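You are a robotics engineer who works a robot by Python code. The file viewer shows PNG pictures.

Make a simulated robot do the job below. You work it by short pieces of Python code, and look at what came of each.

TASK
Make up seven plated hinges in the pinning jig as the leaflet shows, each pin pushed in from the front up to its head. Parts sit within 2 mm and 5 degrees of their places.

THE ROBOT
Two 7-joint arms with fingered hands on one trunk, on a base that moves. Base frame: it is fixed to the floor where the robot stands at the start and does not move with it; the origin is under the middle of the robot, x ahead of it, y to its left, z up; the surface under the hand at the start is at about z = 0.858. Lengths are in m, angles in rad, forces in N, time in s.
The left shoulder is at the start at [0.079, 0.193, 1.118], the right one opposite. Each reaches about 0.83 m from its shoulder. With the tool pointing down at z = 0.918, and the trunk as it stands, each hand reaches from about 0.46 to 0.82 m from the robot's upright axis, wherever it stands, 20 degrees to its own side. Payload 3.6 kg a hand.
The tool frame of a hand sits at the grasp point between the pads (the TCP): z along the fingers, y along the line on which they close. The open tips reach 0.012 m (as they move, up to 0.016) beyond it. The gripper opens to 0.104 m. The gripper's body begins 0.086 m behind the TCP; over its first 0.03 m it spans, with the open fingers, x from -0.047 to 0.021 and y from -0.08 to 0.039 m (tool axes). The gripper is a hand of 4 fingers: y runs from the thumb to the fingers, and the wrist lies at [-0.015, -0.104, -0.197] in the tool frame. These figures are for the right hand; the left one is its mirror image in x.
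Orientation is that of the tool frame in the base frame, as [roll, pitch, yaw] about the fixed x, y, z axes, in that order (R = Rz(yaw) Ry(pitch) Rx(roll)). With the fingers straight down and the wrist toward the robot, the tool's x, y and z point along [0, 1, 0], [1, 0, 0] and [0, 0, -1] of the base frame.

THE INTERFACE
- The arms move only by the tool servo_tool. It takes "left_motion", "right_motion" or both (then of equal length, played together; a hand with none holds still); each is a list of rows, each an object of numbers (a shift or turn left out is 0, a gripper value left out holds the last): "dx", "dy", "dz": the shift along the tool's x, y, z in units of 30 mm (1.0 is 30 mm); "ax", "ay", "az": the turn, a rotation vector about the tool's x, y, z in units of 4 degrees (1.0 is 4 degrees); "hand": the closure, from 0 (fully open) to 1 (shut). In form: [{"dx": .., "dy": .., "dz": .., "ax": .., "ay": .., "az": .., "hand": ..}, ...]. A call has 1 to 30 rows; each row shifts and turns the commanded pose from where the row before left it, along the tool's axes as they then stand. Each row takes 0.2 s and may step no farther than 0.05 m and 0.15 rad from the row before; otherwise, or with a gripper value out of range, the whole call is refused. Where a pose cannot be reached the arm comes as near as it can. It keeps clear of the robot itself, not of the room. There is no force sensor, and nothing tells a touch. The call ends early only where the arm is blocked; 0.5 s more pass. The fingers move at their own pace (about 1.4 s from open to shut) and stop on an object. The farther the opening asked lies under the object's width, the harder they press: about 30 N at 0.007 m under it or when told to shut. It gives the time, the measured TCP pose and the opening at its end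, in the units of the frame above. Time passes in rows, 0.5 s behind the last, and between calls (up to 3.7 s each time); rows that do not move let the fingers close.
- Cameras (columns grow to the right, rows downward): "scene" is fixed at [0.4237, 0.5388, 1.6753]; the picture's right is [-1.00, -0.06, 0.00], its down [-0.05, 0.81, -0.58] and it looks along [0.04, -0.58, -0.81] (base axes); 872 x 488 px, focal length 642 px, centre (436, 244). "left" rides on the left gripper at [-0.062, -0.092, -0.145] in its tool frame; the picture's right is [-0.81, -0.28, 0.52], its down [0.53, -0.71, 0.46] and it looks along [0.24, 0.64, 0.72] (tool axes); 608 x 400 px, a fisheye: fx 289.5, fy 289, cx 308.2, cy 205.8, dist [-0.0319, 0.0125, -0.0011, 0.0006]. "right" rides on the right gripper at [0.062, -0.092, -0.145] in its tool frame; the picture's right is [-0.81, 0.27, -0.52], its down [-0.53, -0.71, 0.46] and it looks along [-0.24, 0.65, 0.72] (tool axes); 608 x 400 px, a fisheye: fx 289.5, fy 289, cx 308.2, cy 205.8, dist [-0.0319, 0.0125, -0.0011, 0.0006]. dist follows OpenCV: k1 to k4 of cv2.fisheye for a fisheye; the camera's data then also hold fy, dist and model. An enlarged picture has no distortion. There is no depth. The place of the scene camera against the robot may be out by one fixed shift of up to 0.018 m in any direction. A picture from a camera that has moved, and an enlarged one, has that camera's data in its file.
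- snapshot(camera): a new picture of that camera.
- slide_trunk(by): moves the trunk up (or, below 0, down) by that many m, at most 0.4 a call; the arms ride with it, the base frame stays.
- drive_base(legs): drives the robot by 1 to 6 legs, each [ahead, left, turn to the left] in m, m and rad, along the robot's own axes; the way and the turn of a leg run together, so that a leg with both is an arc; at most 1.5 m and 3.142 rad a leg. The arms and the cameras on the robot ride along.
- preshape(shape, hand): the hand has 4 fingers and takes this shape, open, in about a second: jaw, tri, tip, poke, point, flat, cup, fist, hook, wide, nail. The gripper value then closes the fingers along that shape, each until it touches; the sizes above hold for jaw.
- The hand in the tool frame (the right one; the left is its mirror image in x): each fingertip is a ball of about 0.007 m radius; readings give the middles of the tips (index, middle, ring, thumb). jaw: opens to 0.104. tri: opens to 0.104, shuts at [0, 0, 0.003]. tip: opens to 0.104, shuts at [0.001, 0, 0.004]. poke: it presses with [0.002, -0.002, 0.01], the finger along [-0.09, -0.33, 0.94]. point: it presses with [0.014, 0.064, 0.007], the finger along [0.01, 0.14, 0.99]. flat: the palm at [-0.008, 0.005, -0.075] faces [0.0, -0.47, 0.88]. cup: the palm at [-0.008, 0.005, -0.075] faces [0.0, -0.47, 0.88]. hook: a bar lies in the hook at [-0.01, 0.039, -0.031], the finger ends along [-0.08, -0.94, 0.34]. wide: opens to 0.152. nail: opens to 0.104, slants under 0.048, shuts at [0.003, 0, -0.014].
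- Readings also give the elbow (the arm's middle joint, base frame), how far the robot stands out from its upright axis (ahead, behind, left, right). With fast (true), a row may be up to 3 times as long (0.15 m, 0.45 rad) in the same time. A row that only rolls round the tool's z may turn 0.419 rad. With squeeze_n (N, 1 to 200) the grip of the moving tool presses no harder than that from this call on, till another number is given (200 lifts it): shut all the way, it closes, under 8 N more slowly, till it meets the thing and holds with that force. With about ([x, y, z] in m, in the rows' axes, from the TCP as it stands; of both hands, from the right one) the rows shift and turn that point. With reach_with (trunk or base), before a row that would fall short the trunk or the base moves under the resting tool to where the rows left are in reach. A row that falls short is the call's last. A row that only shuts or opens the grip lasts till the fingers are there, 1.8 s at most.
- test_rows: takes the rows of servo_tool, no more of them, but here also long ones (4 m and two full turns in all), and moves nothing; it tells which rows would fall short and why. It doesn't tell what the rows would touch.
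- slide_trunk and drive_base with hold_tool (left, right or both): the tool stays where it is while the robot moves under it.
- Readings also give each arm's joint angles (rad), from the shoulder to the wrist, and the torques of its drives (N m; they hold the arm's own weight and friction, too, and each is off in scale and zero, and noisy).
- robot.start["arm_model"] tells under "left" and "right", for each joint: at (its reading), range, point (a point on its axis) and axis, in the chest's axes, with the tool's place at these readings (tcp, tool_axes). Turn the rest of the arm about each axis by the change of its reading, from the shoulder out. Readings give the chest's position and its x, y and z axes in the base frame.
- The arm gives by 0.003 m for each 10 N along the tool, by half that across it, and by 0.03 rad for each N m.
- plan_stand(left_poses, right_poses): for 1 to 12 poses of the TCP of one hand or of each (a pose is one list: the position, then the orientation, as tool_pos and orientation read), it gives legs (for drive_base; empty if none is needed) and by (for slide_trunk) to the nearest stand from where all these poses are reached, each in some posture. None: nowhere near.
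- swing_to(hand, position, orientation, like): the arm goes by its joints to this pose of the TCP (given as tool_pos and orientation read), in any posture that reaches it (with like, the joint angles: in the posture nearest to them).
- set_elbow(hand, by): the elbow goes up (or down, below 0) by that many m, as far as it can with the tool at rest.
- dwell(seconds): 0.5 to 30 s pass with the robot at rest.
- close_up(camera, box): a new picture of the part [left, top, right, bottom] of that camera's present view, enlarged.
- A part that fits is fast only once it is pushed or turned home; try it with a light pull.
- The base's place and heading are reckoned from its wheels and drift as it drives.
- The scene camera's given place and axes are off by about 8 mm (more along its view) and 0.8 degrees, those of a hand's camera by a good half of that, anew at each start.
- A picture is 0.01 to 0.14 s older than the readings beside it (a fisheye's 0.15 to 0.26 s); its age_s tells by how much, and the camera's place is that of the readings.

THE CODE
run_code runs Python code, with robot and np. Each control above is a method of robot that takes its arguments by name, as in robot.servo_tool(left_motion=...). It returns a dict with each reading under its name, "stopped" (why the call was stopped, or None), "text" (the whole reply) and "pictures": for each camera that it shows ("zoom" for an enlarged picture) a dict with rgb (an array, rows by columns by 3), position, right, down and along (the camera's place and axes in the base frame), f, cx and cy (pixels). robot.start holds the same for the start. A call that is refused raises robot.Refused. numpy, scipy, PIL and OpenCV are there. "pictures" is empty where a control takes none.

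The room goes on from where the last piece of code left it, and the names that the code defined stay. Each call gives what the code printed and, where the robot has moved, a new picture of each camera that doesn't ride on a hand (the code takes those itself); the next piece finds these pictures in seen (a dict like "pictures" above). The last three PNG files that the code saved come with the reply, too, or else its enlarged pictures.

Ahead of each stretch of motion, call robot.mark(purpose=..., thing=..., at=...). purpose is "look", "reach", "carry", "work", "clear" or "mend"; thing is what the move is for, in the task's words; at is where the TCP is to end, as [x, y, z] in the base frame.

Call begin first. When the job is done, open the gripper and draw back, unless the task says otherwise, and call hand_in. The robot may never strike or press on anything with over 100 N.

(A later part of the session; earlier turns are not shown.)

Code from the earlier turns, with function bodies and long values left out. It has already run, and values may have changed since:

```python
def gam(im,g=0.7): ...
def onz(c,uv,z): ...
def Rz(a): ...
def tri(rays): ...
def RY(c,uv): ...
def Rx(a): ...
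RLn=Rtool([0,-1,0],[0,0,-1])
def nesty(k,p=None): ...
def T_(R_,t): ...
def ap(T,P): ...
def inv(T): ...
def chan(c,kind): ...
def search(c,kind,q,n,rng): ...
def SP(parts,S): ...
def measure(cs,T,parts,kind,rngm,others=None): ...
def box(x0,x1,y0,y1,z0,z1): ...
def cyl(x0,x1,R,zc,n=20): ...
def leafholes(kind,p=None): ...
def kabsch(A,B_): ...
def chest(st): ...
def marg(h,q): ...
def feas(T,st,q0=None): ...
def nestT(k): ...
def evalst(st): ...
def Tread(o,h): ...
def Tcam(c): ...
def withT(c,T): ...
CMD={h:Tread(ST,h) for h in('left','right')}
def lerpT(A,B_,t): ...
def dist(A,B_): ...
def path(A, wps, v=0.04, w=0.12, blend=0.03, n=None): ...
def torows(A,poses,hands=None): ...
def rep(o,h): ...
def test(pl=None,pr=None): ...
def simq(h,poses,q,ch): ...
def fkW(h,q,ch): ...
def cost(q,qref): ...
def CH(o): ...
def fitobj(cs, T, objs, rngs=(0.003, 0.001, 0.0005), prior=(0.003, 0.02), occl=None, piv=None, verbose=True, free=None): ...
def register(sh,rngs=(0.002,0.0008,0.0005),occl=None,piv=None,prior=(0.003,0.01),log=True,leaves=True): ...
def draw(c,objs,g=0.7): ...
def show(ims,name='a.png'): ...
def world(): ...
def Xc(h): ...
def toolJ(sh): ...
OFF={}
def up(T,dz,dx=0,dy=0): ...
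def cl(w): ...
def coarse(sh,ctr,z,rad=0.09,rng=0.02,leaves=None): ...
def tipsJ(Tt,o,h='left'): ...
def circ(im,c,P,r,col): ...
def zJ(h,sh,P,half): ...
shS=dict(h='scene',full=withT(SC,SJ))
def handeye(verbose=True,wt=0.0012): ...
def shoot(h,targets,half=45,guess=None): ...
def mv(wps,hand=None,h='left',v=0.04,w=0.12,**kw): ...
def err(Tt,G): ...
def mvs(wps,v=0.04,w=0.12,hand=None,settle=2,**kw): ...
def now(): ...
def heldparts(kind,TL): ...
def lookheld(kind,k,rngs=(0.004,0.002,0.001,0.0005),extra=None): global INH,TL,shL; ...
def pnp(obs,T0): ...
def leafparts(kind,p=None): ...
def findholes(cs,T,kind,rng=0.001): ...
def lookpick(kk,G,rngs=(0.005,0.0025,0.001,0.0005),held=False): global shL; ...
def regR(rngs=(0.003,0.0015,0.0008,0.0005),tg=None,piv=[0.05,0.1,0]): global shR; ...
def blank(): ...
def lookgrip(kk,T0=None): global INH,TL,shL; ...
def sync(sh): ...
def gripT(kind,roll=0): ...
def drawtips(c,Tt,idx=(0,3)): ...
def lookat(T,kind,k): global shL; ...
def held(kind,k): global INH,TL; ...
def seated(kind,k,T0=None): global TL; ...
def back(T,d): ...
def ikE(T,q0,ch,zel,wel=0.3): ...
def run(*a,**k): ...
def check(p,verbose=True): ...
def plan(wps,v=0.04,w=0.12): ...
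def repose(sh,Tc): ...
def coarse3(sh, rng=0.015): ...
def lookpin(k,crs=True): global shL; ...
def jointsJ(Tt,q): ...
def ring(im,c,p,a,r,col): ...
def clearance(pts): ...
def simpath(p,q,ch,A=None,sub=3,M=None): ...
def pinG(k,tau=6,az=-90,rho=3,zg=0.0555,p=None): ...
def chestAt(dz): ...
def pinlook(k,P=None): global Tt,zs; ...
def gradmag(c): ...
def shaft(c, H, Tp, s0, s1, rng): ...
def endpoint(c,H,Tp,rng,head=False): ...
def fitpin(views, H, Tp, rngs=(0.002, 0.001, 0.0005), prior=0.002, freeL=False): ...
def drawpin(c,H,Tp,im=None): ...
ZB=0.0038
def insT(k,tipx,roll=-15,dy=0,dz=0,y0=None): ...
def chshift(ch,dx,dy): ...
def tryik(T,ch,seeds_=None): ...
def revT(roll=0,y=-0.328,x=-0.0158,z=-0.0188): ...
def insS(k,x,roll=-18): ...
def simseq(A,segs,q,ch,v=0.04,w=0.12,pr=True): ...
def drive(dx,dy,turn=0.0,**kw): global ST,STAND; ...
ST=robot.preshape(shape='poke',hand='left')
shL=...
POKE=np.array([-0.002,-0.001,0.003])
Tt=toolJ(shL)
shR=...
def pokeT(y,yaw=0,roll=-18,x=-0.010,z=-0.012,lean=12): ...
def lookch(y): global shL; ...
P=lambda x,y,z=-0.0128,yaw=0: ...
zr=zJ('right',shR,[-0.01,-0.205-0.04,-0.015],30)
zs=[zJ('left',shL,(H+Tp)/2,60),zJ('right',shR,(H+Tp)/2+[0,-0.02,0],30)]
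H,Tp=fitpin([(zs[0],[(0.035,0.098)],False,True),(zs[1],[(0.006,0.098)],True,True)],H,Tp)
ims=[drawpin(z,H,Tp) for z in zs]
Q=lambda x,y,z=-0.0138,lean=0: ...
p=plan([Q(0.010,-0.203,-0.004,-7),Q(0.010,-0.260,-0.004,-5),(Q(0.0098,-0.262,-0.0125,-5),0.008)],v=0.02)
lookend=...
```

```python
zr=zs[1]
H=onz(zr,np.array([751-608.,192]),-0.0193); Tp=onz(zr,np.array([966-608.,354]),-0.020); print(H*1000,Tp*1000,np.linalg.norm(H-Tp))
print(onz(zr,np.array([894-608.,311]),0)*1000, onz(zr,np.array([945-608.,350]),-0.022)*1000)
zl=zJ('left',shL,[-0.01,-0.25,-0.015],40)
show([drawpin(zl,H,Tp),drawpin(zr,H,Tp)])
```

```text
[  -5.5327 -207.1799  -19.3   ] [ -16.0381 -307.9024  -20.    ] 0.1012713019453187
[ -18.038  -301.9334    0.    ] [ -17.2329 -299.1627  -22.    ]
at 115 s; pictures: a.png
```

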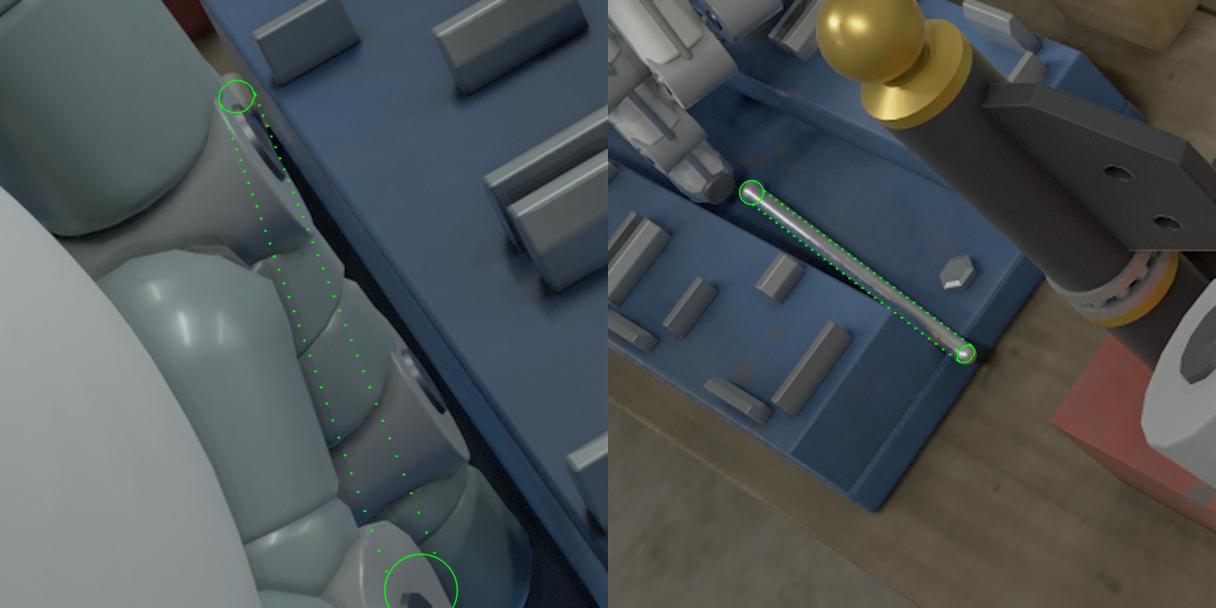

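```python
L=12
mvs([Q(0.002,-0.197,-0.0125,L),Q(0.0015,-0.2003,-0.0138,L),Q(-0.0088,-0.2015,-0.0138,L),Q(-0.0112,-0.208,-0.0138,L),(Q(-0.0112,-0.234,-0.0138,L),0.006)],v=0.0045); lookend(-0.234)
```

```text
left t=117.9 J [ -13.9952 -241.2529  -16.9399] err mm [-0.54 -1.08 -1.12] deg [ 0.16 -0.21 -0.07] w 0.0001 stopped None
  fit n=144 holes=0 med=0.035mm d [0.3  0.27 0.54] [0.17 0.05 0.45] bias [-0.11  0.02]
  ball [ -11.5 -234.2  -14.3] tip read [ -12.4 -235.4  -13.7]
at 118 s; pictures: scene, a.png
```

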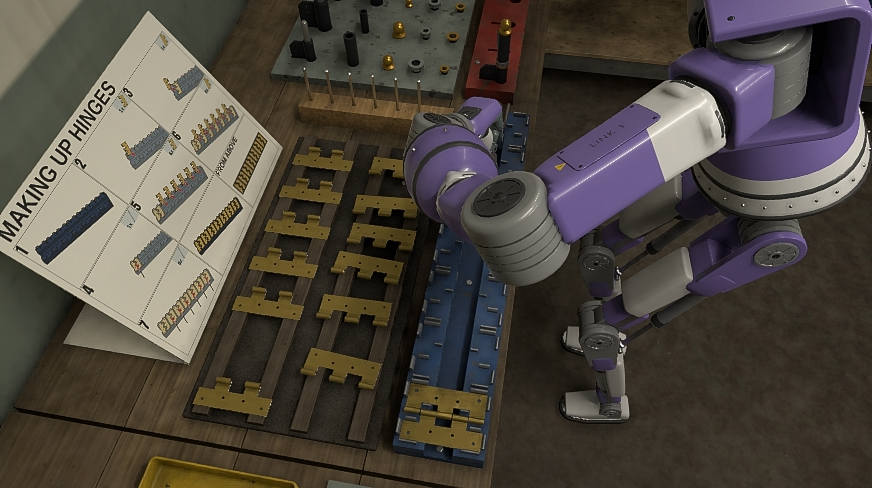

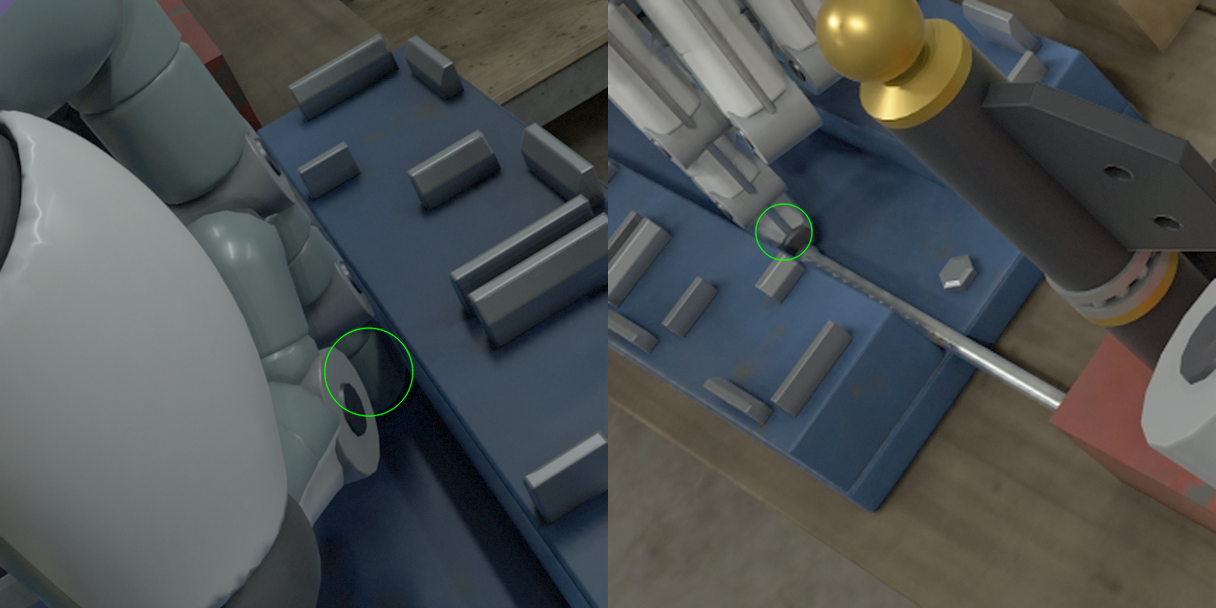

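```python
mvs([Q(-0.0110,-0.239,-0.0138,L),Q(-0.009,-0.236,-0.008,L),(Q(-0.008,-0.24,0.04,L),0.03)],v=0.004)
zs=[zJ('scene',shS,[0.01,-0.385,0.04],60),zJ('right',shR,[0.01,-0.385,0.04],50)]
show([gam(z['rgb'],0.6) for z in zs])
```

```text
left t=119.8 J [  -6.8865 -245.2472   37.1402] err mm [ 2.94  0.55 -1.33] deg [-0.02 -0.24 -0.01] w 0.0001 stopped None
at 120 s; pictures: scene, a.png
```

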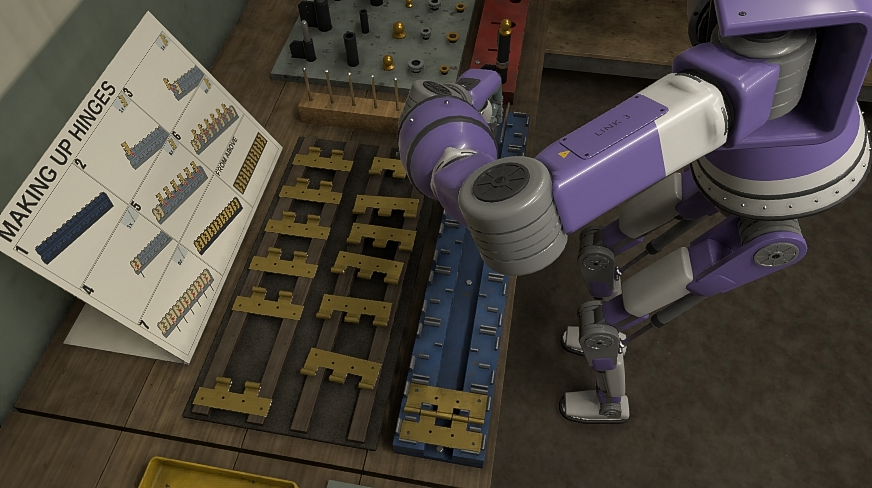

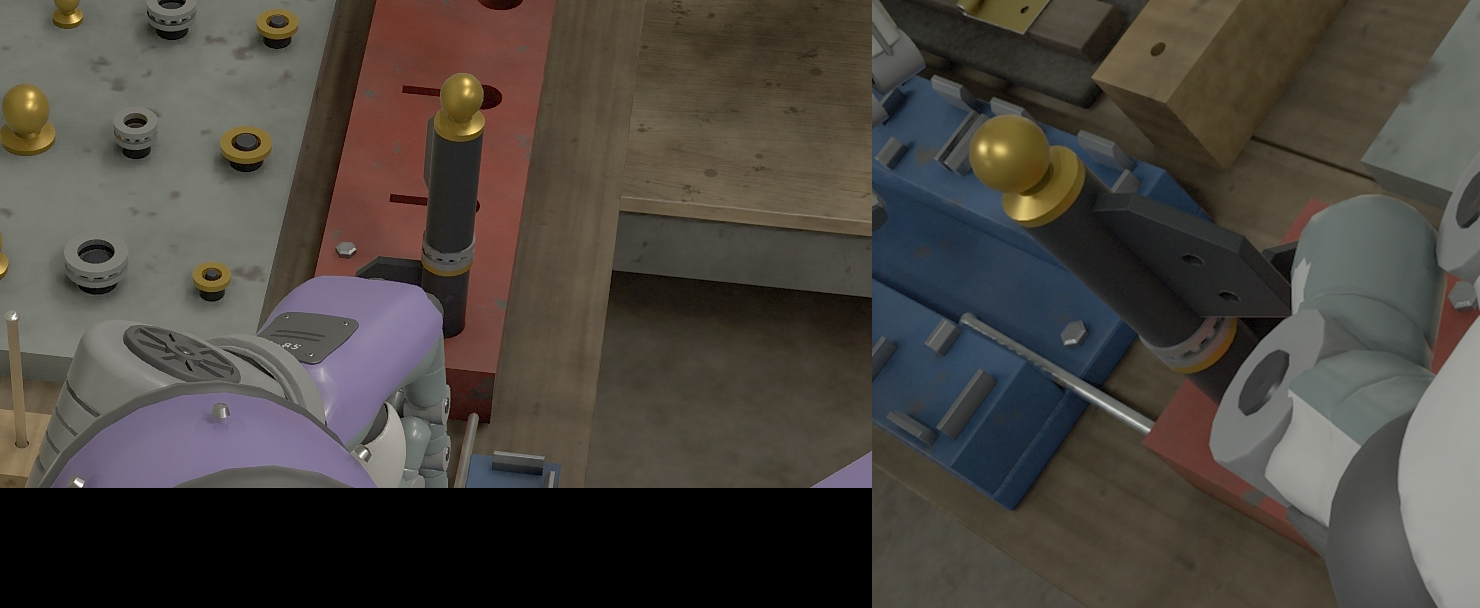

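```python
print('knob',tri([RY(zs[0],(461,97)),RY(zs[1],(138,153))]))
print('collar',tri([RY(zs[0],(459,122)),RY(zs[1],(168,185))]))
print('bearing',tri([RY(zs[0],(448,250)),RY(zs[1],(318,335))]))
print('red corner',tri([RY(zs[0],(494,372)),RY(zs[1],(273,436))]))
print('tip',onz(zs[0],np.array([473.,416]),-0.020),'head',onz(zs[1],np.array([97.,321]),-0.0193))
print('r knob mm', 38/zs[1]['f']*np.linalg.norm(zs[1]['position']-np.array([0.006,-0.39,0.13]))*1000)
```

```text
knob (array([ 0.0051, -0.3864,  0.1139]), [np.float64(8.707976649099892e-05), np.float64(8.707976649098586e-05)])
collar (array([ 0.0048, -0.3865,  0.1018]), [np.float64(0.0001525018373381632), np.float64(0.00015250183733813807)])
bearing (array([ 0.0039, -0.3879,  0.035 ]), [np.float64(0.0009290589145208217), np.float64(0.0009290589145208069)])
red corner (array([-0.0211, -0.3577, -0.0036]), [np.float64(0.0008309333429481328), np.float64(0.0008309333429481339)])
tip [-0.0153 -0.3462 -0.02  ] head [-0.0123 -0.2439 -0.0193]
r knob mm 8.624498206882668
at 120 s; pictures: none, as the robot has not moved
```

```python
TRI2=np.array([0.0005,0.0,0.002])
def revT(y=-0.3207,x=-0.0150,z=-0.0198,roll=0,g=None):
    R_=Rz(np.radians(-90))@Rx(np.radians(roll))@RLn; return T_(R_,np.array([x,y,z])-R_@(TRI2 if g is None else g))
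G=revT(-0.295,z=0.035)
robot.mark(purpose='mend',thing='fallen pin',at=ap(OFF['left'],revT()[:3,3]).tolist())
p=plan([G],w=0.14)
if check(p+plan([revT()])[-1:]):
    run(pl=p); ST=robot.preshape(shape='tri',hand='left')
    shL=shoot('left',[[-0.035,-0.275,0],[-0.038,-0.235,0],[-0.038,-0.19,0],[-0.038,-0.14,0],[0.035,-0.23,0],[0.03,-0.19,0]],[50,50,50,50,55,55])
    show([draw(shL['full'],world())]); print(ST['left_fingertips'],ST['left_joint angles'])
```

```text
sim: rows 13 err 0.0001 clear 0.128 margin 0.39 q [ 1.79 -0.01 -1.88  1.39 -1.04  1.4   1.25] elbow [ 0.02  -0.071  0.275]
left t=122.7 J [ -18.7634 -300.1325   30.5605] err mm [ 0.24 -0.04 -2.  ] deg [ 0.03 -0.08 -0.17] w 0.0001 stopped None
[[-0.0066, 0.0492, 0.0056], [0.0091, 0.0523, 0.0038], [0.025, -0.0064, -0.0548], [0.0002, -0.0557, 0.0034]] [1.909, 0.086, -1.84, 1.548, -0.976, 1.429, 1.307]
at 124 s; pictures: scene, a.png
```

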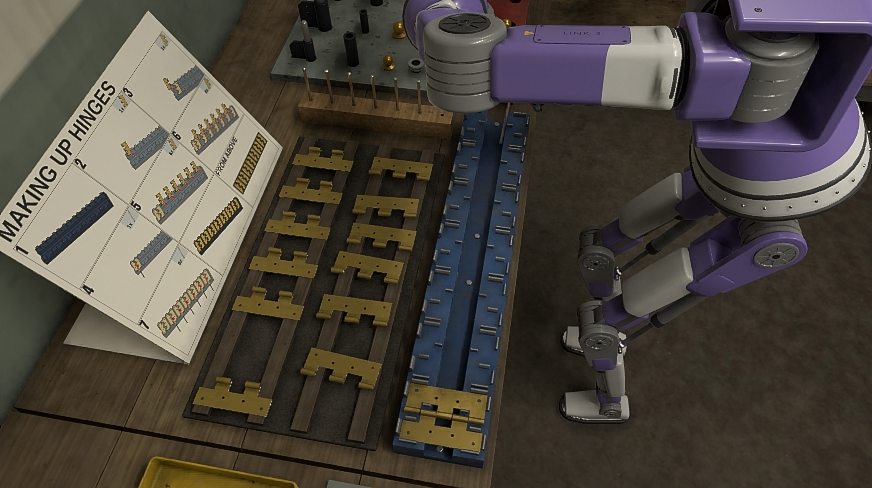

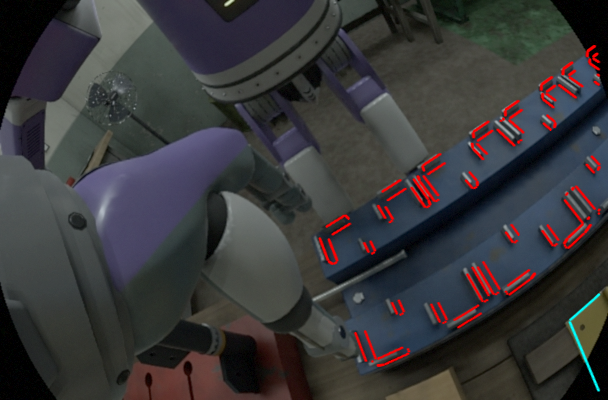

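```python
def lookrev(crs=False):
    global shL,Tt
    shL=shoot('left',[[-0.035,-0.27,0],[-0.038,-0.215,0],[-0.038,-0.13,0],[0.035,-0.255,0],[0.035,-0.2,0],[0.03,-0.13,0]],[50,55,55,60,60,55])
    if crs: coarse3(shL,0.012)
    register(shL,(0.004,0.002,0.001,0.0005) if crs else (0.003,0.0015,0.0008,0.0005),piv=[0,-0.3,0],prior=(0.004,0.015)); sync(shL); Tt=toolJ(shL)
lookrev(True); err(Tt,G)
H=np.array([-0.015,-0.246,-0.0193]); Tp=np.array([-0.0155,-0.3467,-0.02])
zs=[zJ('left',shL,[-0.015,-0.285,-0.02],62),zJ('right',shR,[-0.015,-0.30,-0.015],30)]
H,Tp=fitpin([(zs[0],[(0.006,0.085)],True,False),(zs[1],[(0.055,0.088)],False,False)],H,Tp); print(H*1000,Tp*1000)
show([drawpin(z,H,Tp,draw(z,world()[:1])) for z in zs])
```

```text
coarse [-1. -4.  1.]
  fit n=158 holes=0 med=0.049mm d [0.23 0.18 1.95] [-1.09 -1.11 -0.16] bias [0.   0.02]
  at [ -13.59 -291.37   34.5 ] off goal mm [ 1.41  3.13 -2.5 ] deg [1.09 1.11 0.16]
  pin fit n=26 ends=1 med=0.043 len=100.70 dH [1.5  1.01 0.41] dT [ 0.37  1.03 -0.08]
[ -13.5007 -244.9939  -18.887 ] [ -15.1347 -345.6696  -20.0835]
at 124 s; pictures: a.png
```

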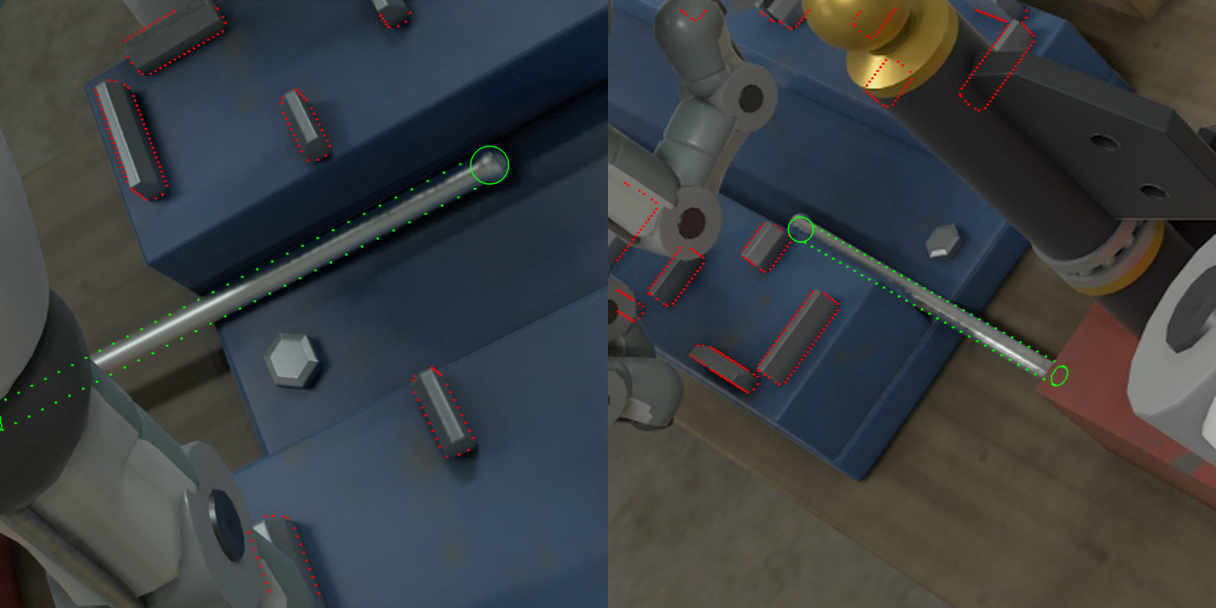

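```python
G=revT(-0.3212,x=-0.0148,z=-0.008)
mvs([revT(-0.318,z=0.02),(G,0.008)],v=0.012,hand=0.016,settle=3)
def seegrip(ctr=[-0.015,-0.32,-0.015],crs=False):
    global zs
    lookrev(crs); zs=[zJ('left',shL,ctr,50),zJ('right',shR,ctr,22)]
    ims=[drawtips(z,Tt,(0,1,3)) for z in zs]; show([drawpin(z,H,Tp,im) for z,im in zip(zs,ims)]); print(np.round(tipsJ(Tt,ST)[[0,1,3]]*1000,1), np.array(ST['left_fingertips'])[[0,1,3]]*1000)
seegrip(); err(Tt,G)
```

```text
left t=126.2 J [ -21.5873 -330.0985   -9.3897] err mm [-2.01  0.16 -1.85] deg [ 0.32 -0.11  0.22] w 0.0187 stopped None
  fit n=248 holes=0 med=0.130mm d [ 1.29 -0.42 -1.38] [ 0.65  0.74 -0.14] bias [ 0. -0.]
[[ -30.3 -311.4   -8.4]
 [ -31.  -328.9   -8.9]
 [  -0.5 -320.6   -6.6]] [[ -9.   14.3   3.5]
 [  8.4  15.1   4.2]
 [  0.2 -15.5   2.2]]
  at [ -15.98 -320.37   -4.59] off goal mm [-1.18  0.33  1.41] deg [-0.65 -0.74  0.14]
at 126 s; pictures: scene, a.png
```

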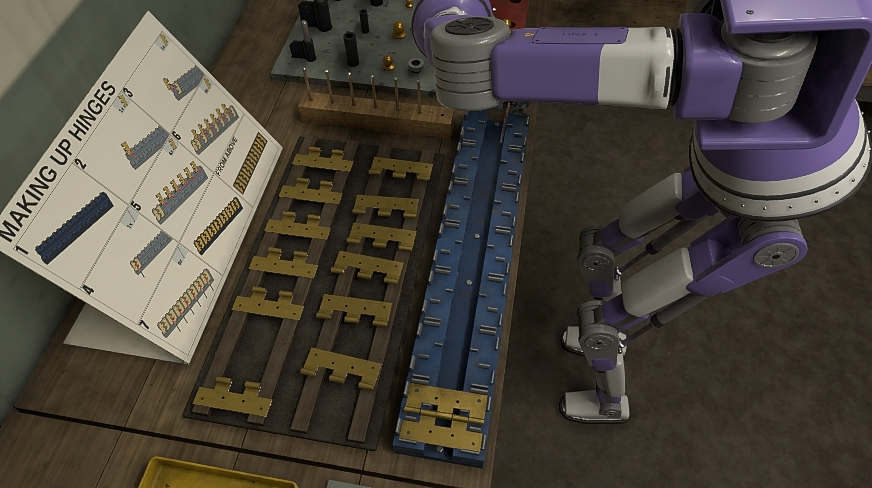

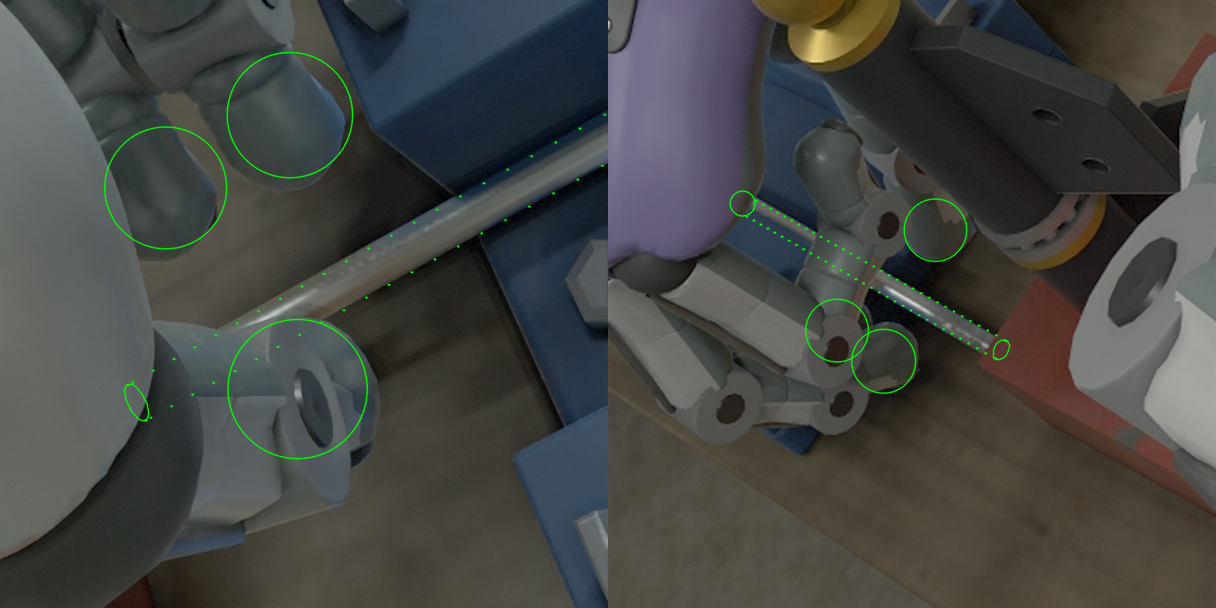

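```python
TRI2=np.array([0.0005,0.0,0.003]); G=revT(-0.3216,x=-0.0148,z=-0.0198)
mvs([G],v=0.006)
seegrip(); err(Tt,G)
H,Tp=fitpin([(zJ('left',shL,[-0.015,-0.285,-0.02],75),[(0.006,0.062)],True,False),(zs[1],[(0.06,0.088)],False,False)],H,Tp); print(H*1000,Tp*1000)
def pinrel():
    h_,t_=ap(inv(Tt),H),ap(inv(Tt),Tp); at=lambda x: h_+(t_-h_)*(x-h_[0])/(t_[0]-h_[0])
    print('  t=%.1f pin in tool: head'%ST['time_s'],np.round(h_*1000,2),'tip',np.round(t_*1000,2),'@idx',np.round(at(-0.0085)[1:]*1000,2),'@mid',np.round(at(0.0088)[1:]*1000,2),'tips',(np.array(ST['left_fingertips'])[[0,1,3]]*1000).round(1).tolist()); return h_,t_
pinrel()
```

```text
left t=127.4 J [ -19.5115 -332.4456  -20.6977] err mm [-1.32 -1.53 -0.95] deg [ 0.02 -0.   -0.05] w 0.0187 stopped None
  fit n=243 holes=0 med=0.131mm d [-1.51  0.03 -1.6 ] [0.44 0.11 0.16] bias [ 0.   -0.07]
[[ -27.6 -312.2  -18.7]
 [ -28.4 -329.6  -19.2]
 [   2.2 -321.5  -17.2]] [[ -9.   14.3   3.5]
 [  8.4  15.1   4.2]
 [  0.2 -15.5   2.2]]
  at [ -13.32 -321.21  -15.06] off goal mm [ 1.48 -0.11  1.74] deg [-0.44 -0.11 -0.16]
  pin fit n=19 ends=1 med=0.023 len=100.70 dH [ 0.44 -0.41  0.42] dT [-0.49 -0.39  0.21]
[ -13.0652 -245.4018  -18.4645] [ -15.6268 -346.0553  -19.8702]
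  t=127.4 pin in tool: head [-75.83  -0.03   2.82] tip [24.82  2.25  5.  ] @idx [1.49 4.28] @mid [1.89 4.65] tips [[-9.0, 14.3, 3.5], [8.4, 15.1, 4.2], [0.2, -15.5, 2.2]]
at 127 s; pictures: scene, a.png
```

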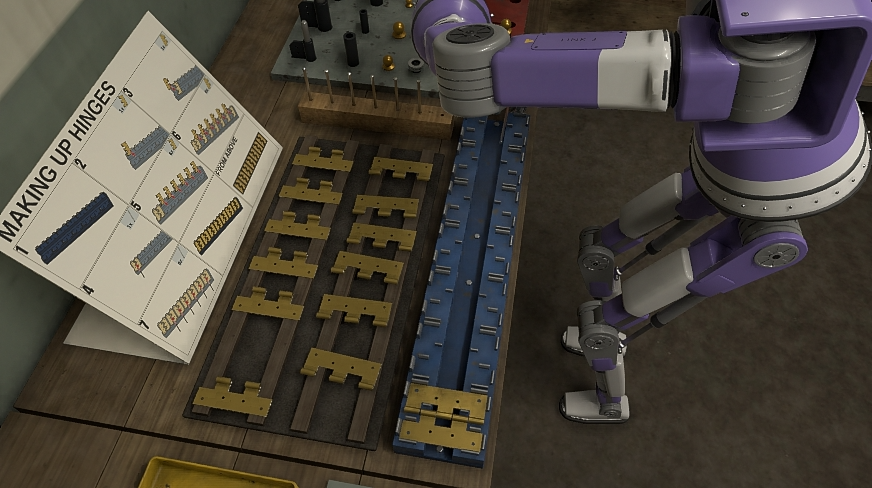

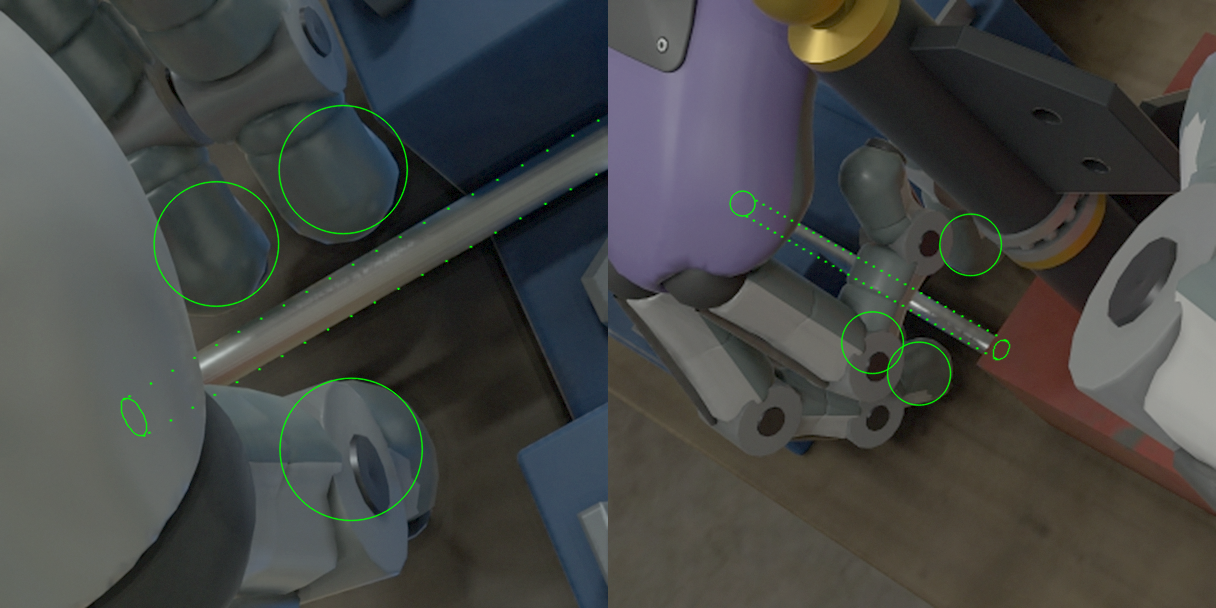

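```python
G=revT(-0.3214,x=-0.0153,z=-0.0196)
mvs([G],v=0.004,settle=1)
run(pl=[CMD['left']]*3,hl=[1.0,None,None],squeeze_n=5)
def seepin(rngs=(0.003,0.0015,0.0007)):
    global H,Tp,zs
    lookrev(); c=ap(Tt,[0,0,0.003])
    zs=[zJ('left',shL,ap(Tt,[-0.036,0,0.003]),80),zJ('right',shR,c,22)]
    H,Tp=fitpin([(zs[0],[(0.006,0.062)],True,False),(zs[1],[(0.084,0.096)],False,False)],H,Tp,rngs,prior=0.003); r=pinrel()
    show([drawpin(z,H,Tp,drawtips(z,Tt,(0,1,3))) for z in zs]); return r
seepin()
```

```text
left t=128.3 J [ -19.9378 -330.5806  -21.8935] err mm [ 0.42 -0.16 -0.61] deg [ 0.07 -0.18  0.13] w 0.0187 stopped None
left t=130.0 J [ -20.0252 -330.6917  -21.8936] err mm [ 0.32 -0.26 -0.61] deg [ 0.07 -0.18  0.13] w 0.0 stopped None
  fit n=256 holes=0 med=0.130mm d [-0.79 -0.56 -0.06] [-0.12  0.09 -0.3 ] bias [ 0.   -0.05]
  pin fit n=17 ends=1 med=0.009 len=100.70 dH [1.55 0.03 0.61] dT [ 3.62  0.03 -0.77]
  t=130.0 pin in tool: head [-74.99  -3.24   1.41] tip [25.67 -2.22  3.99] @idx [-2.57  3.11] @mid [-2.39  3.55] tips [[-9.1, 4.8, 3.9], [7.1, 6.4, 4.5], [-0.2, -9.9, 2.6]]
at 130 s; pictures: scene, a.png
```

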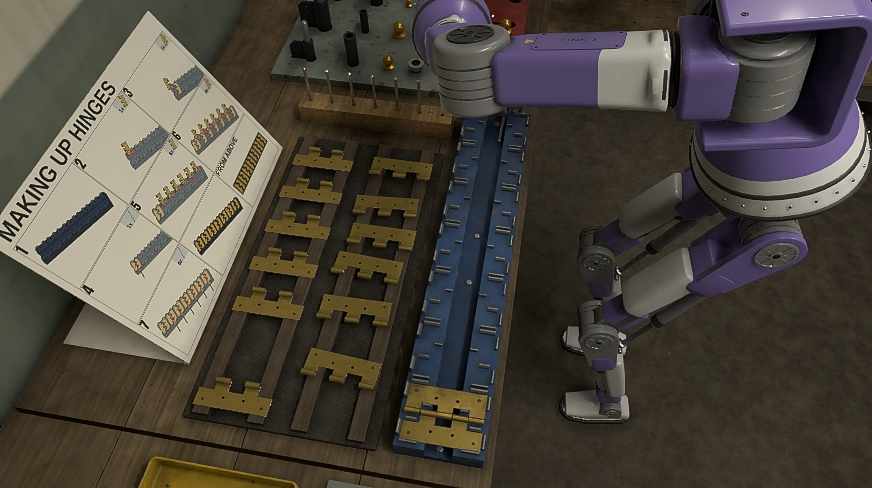

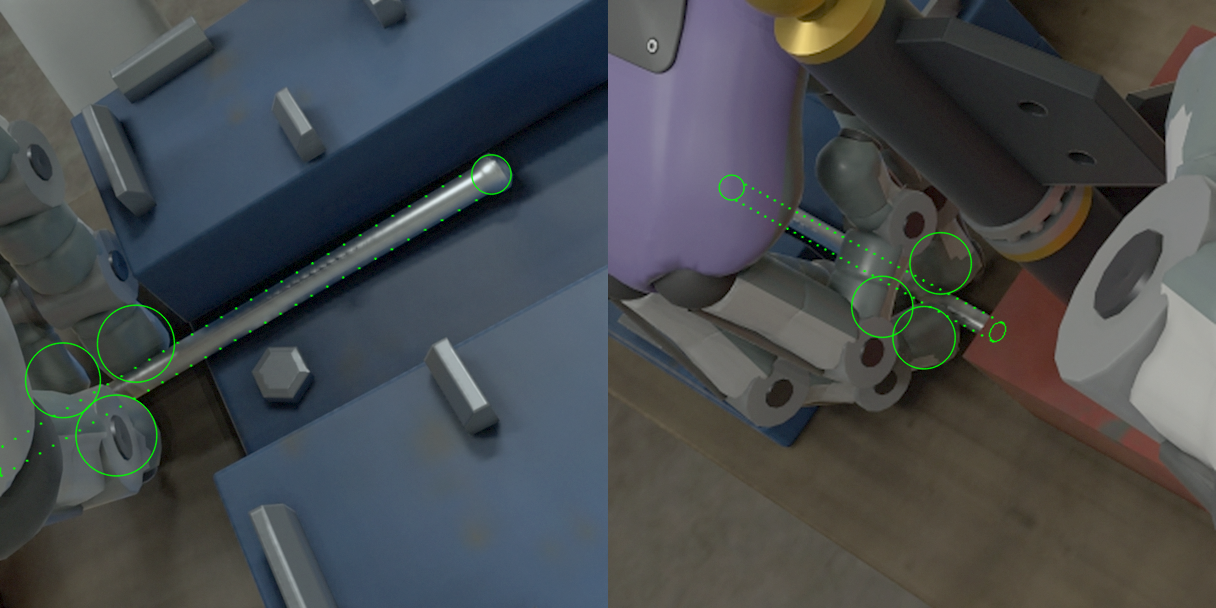

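```python
h0,t0=ap(inv(Tt),H),ap(inv(Tt),Tp)
mvs([up(now(),0.008,0.001)],v=0.006)
H,Tp=ap(now(),h0),ap(now(),t0); h0,t0=seepin((0.005,0.002,0.0007)); import shutil; shutil.copy('a.png','b.png')
ST=robot.dwell(seconds=2.0); h0,t0=seepin((0.005,0.002,0.0007))
```

```text
left t=131.2 J [ -20.4838 -330.9642  -13.9932] err mm [-1.18 -0.33 -0.71] deg [ 0.07 -0.18  0.13] w 0.0 stopped None
  fit n=239 holes=0 med=0.107mm d [0.64 0.15 0.22] [-0.01  0.05  0.04] bias [ 0.   -0.04]
  pin fit n=17 ends=1 med=0.023 len=100.70 dH [ 2.68 -0.51 -0.02] dT [-0.54 -0.43 -0.69]
  t=131.2 pin in tool: head [-74.6   -6.52   1.21] tip [25.95 -2.34  4.44] @idx [-3.77  3.33] @mid [-3.06  3.89] tips [[-9.1, 4.8, 3.9], [7.1, 6.4, 4.5], [-0.2, -9.9, 2.6]]
  fit n=268 holes=0 med=0.111mm d [-0.06 -0.12  0.27] [-0.02 -0.07 -0.03] bias [ 0.   -0.03]
  pin fit n=17 ends=1 med=0.010 len=100.70 dH [-1.28  0.25  0.05] dT [-0.1   0.22 -0.17]
  t=133.2 pin in tool: head [-74.74  -5.23   0.91] tip [25.85 -2.17  4.33] @idx [-3.22  3.16] @mid [-2.69  3.75] tips [[-8.5, 6.4, 3.4], [8.5, 7.1, 4.4], [-1.2, -9.8, 2.4]]
at 133 s; pictures: scene, b.png, a.png
```

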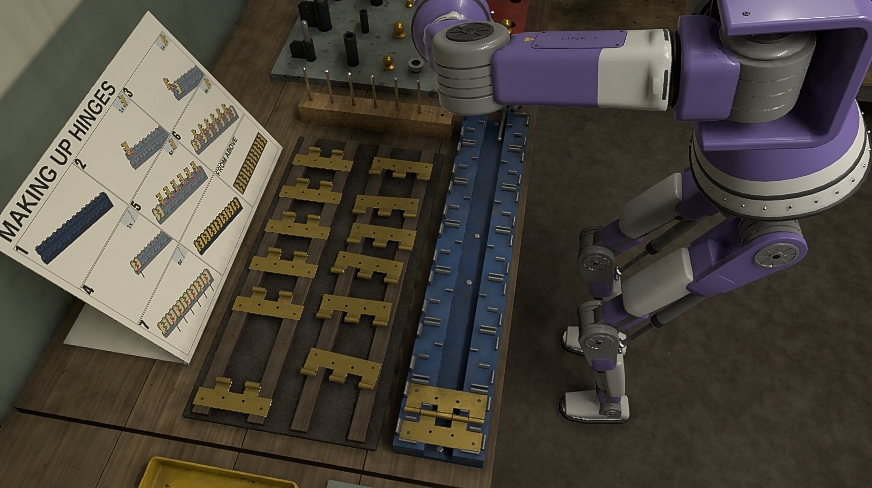

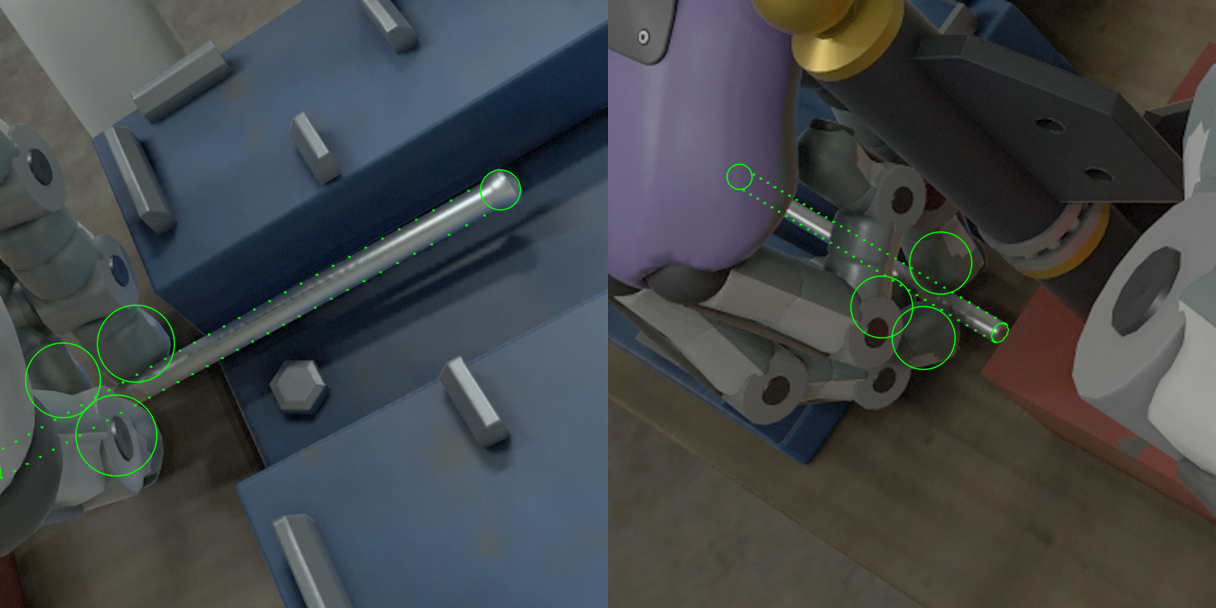

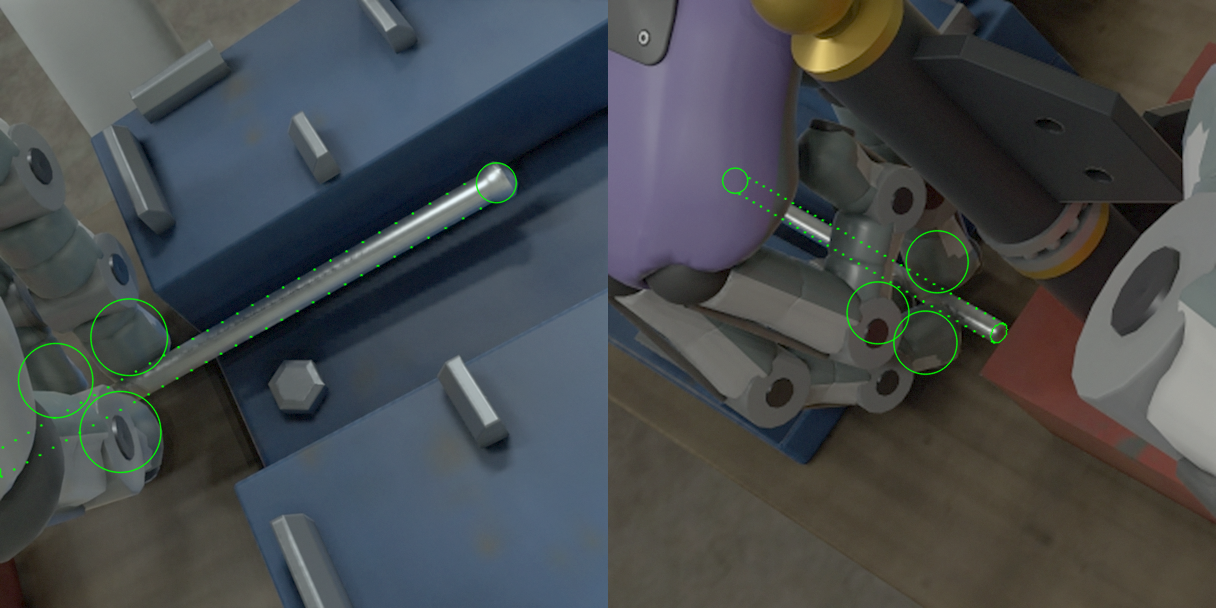

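```python
def seepin(rngs=(0.003,0.0015,0.0007)):
    global H,Tp,zs
    c=ap(Tt,[0,0,0.003])
    zs=[zJ('left',shL,ap(Tt,[-0.036,0,0.003]),80),zJ('right',shR,c,22)]
    H,Tp=fitpin([(zs[0],[(0.006,0.062)],True,False),(zs[1],[(0.084,0.1),(0.024,0.038)],False,True)],H,Tp,rngs,prior=0.003); r=pinrel()
    show([drawpin(z,H,Tp,drawtips(z,Tt,(0,1,3))) for z in zs]); return r
seepin(); ST=robot.dwell(seconds=3.0); h0,t0=seepin()
```

```text
pin fit n=21 ends=2 med=0.010 len=100.69 dH [-0.64  0.21 -1.16] dT [0.08 0.16 0.17]
  t=133.2 pin in tool: head [-74.95  -4.59   2.07] tip [25.7  -2.26  4.16] @idx [-3.05  3.45] @mid [-2.65  3.81] tips [[-8.5, 6.4, 3.4], [8.5, 7.1, 4.4], [-1.2, -9.8, 2.4]]
  pin fit n=21 ends=2 med=0.021 len=100.69 dH [ 2.5  -0.16  1.59] dT [-0.43  0.01 -0.47]
  t=136.2 pin in tool: head [-74.79  -7.09   0.48] tip [25.68 -1.83  4.63] @idx [-3.62  3.22] @mid [-2.71  3.94] tips [[-8.4, 5.4, 4.5], [9.2, 6.2, 4.1], [-1.5, -9.6, 2.8]]
at 136 s; pictures: scene, a.png
```

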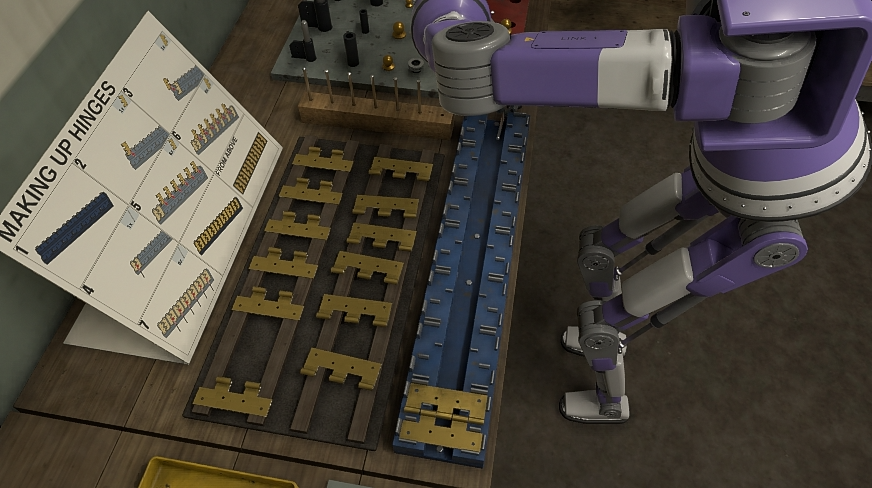

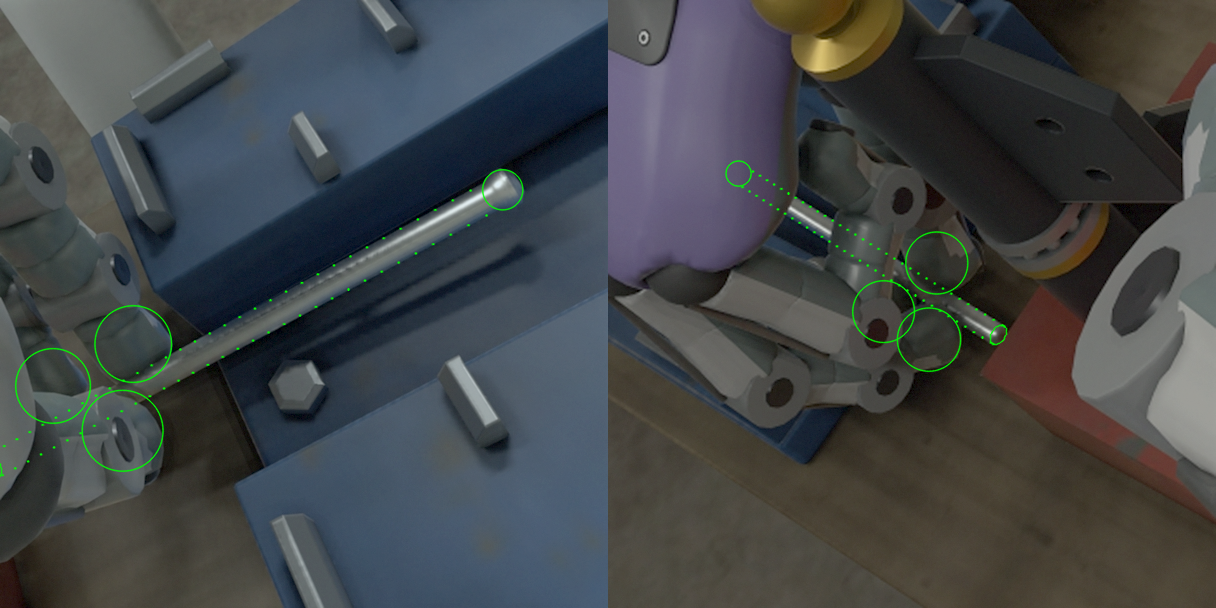

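```python
for i in range(4):
    ST=robot.dwell(seconds=0.5); seepin()
```

```text
pin fit n=21 ends=2 med=0.024 len=100.69 dH [0.03 0.01 0.02] dT [-0.02  0.02 -0.  ]
  t=136.7 pin in tool: head [-74.8   -7.12   0.46] tip [25.67 -1.81  4.64] @idx [-3.62  3.22] @mid [-2.7   3.94] tips [[-8.4, 5.4, 4.5], [9.2, 6.2, 4.1], [-1.5, -9.6, 2.8]]
  pin fit n=21 ends=2 med=0.022 len=100.69 dH [-0.02 -0.04 -0.01] dT [ 0.02 -0.04  0.02]
  t=137.2 pin in tool: head [-74.76  -7.1    0.47] tip [25.71 -1.83  4.62] @idx [-3.63  3.2 ] @mid [-2.72  3.92] tips [[-8.4, 5.4, 4.5], [9.2, 6.2, 4.1], [-1.5, -9.6, 2.8]]
  pin fit n=21 ends=2 med=0.023 len=100.69 dH [-0.01  0.   -0.01] dT [ 0.    0.   -0.01]
  t=137.7 pin in tool: head [-74.77  -7.09   0.48] tip [25.7  -1.84  4.62] @idx [-3.63  3.21] @mid [-2.72  3.93] tips [[-8.4, 5.4, 4.5], [9.2, 6.2, 4.1], [-1.5, -9.6, 2.8]]
  pin fit n=21 ends=2 med=0.021 len=100.69 dH [0.01 0.01 0.01] dT [0.01 0.01 0.04]
  t=138.2 pin in tool: head [-74.78  -7.1    0.47] tip [25.7  -1.85  4.59] @idx [-3.64  3.18] @mid [-2.73  3.89] tips [[-8.4, 5.4, 4.5], [9.2, 6.2, 4.1], [-1.5, -9.6, 2.8]]
at 138 s; pictures: scene, a.png
```

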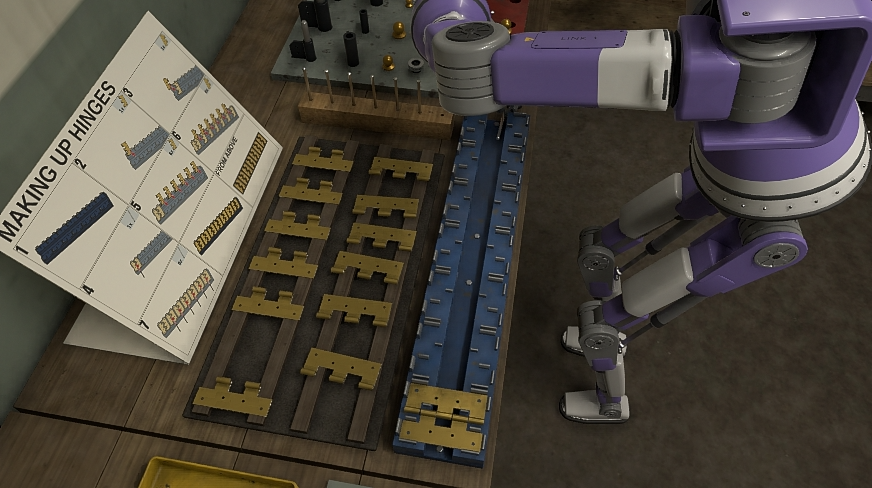

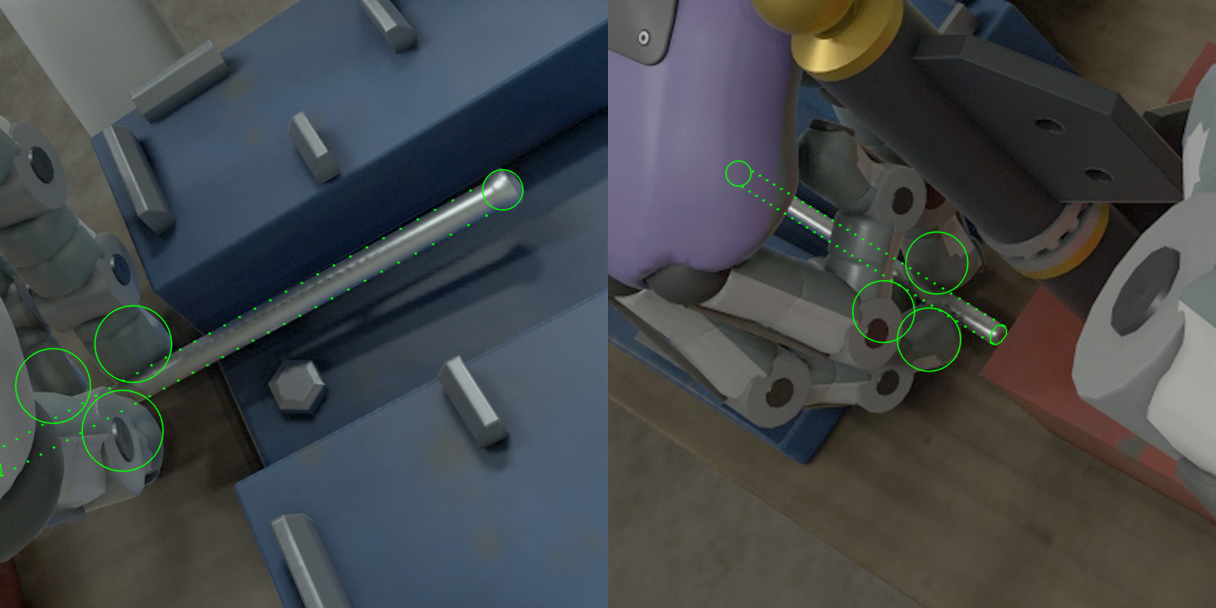

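```python
PH,PT=ap(inv(Tt),H),ap(inv(Tt),Tp); YG=(nesty(1)+nesty(2))/2
G=insT(1,0.0145,roll=-10,dz=0.0083-ZB+0.012,y0=YG)
robot.mark(purpose='mend',thing='fallen pin',at=ap(OFF['left'],G[:3,3]-[0,0,0.011]).tolist())
N=now()
p=plan([(up(N,0.035,0.002,0.006),0.012),up(N,0.05,0.015,0.04),up(G,0.02,0.03,-0.10),(G,0.025)],v=0.03,w=0.1)
if check(p):
    run(pl=p+[p[-1]]*2)
    def lookfront(y,crs=False,x0=-0.04):
        global shL,Tt
        shL=shoot('left',[[x0,y+0.03,0],[x0,y-0.04,0],[x0,y-0.12,0],[0.035,y+0.04,0],[x0,y+0.075,0],[0.035,y-0.06,0]],[50,50,45,50,50,50])
        if crs: coarse3(shL,0.012)
        register(shL,(0.004,0.002,0.001,0.0005) if crs else (0.003,0.0015,0.0008,0.0005),piv=[-0.03,y,0],prior=(0.004,0.015)); sync(shL); Tt=toolJ(shL)
    lookfront(YG,True); err(Tt,G)
    H,Tp=ap(Tt,PH),ap(Tt,PT)
    zs=[zJ('left',shL,ap(Tt,[-0.03,0,0.003]),85),zJ('right',shR,ap(Tt,[-0.025,0,0.003]),20)]
    show([drawpin(z,H,Tp,draw(z,world())) for z in zs])
```

```text
sim: rows 27 err 0.0001 clear 0.140 margin 0.38 q [ 1.81  1.57 -1.85  1.72 -0.73  1.12  1.33] elbow [-0.271  0.268  0.325]
left t=144.1 J [-16.293  116.1304  18.9213] err mm [-0.35  1.1  -2.44] deg [-0.18 -0.07 -0.16] w 0.002 stopped None
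  coarse [-1. 14.  2.]
  fit n=226 holes=1 med=0.029mm d [ 1.62 -2.76 -1.98] [0.03 0.25 0.43] bias [0.01 0.04]
  at [-12.06 113.9   24.4 ] off goal mm [ -0.83 -11.36   0.07] deg [-0.03 -0.25 -0.43]
at 144 s; pictures: scene, a.png
```

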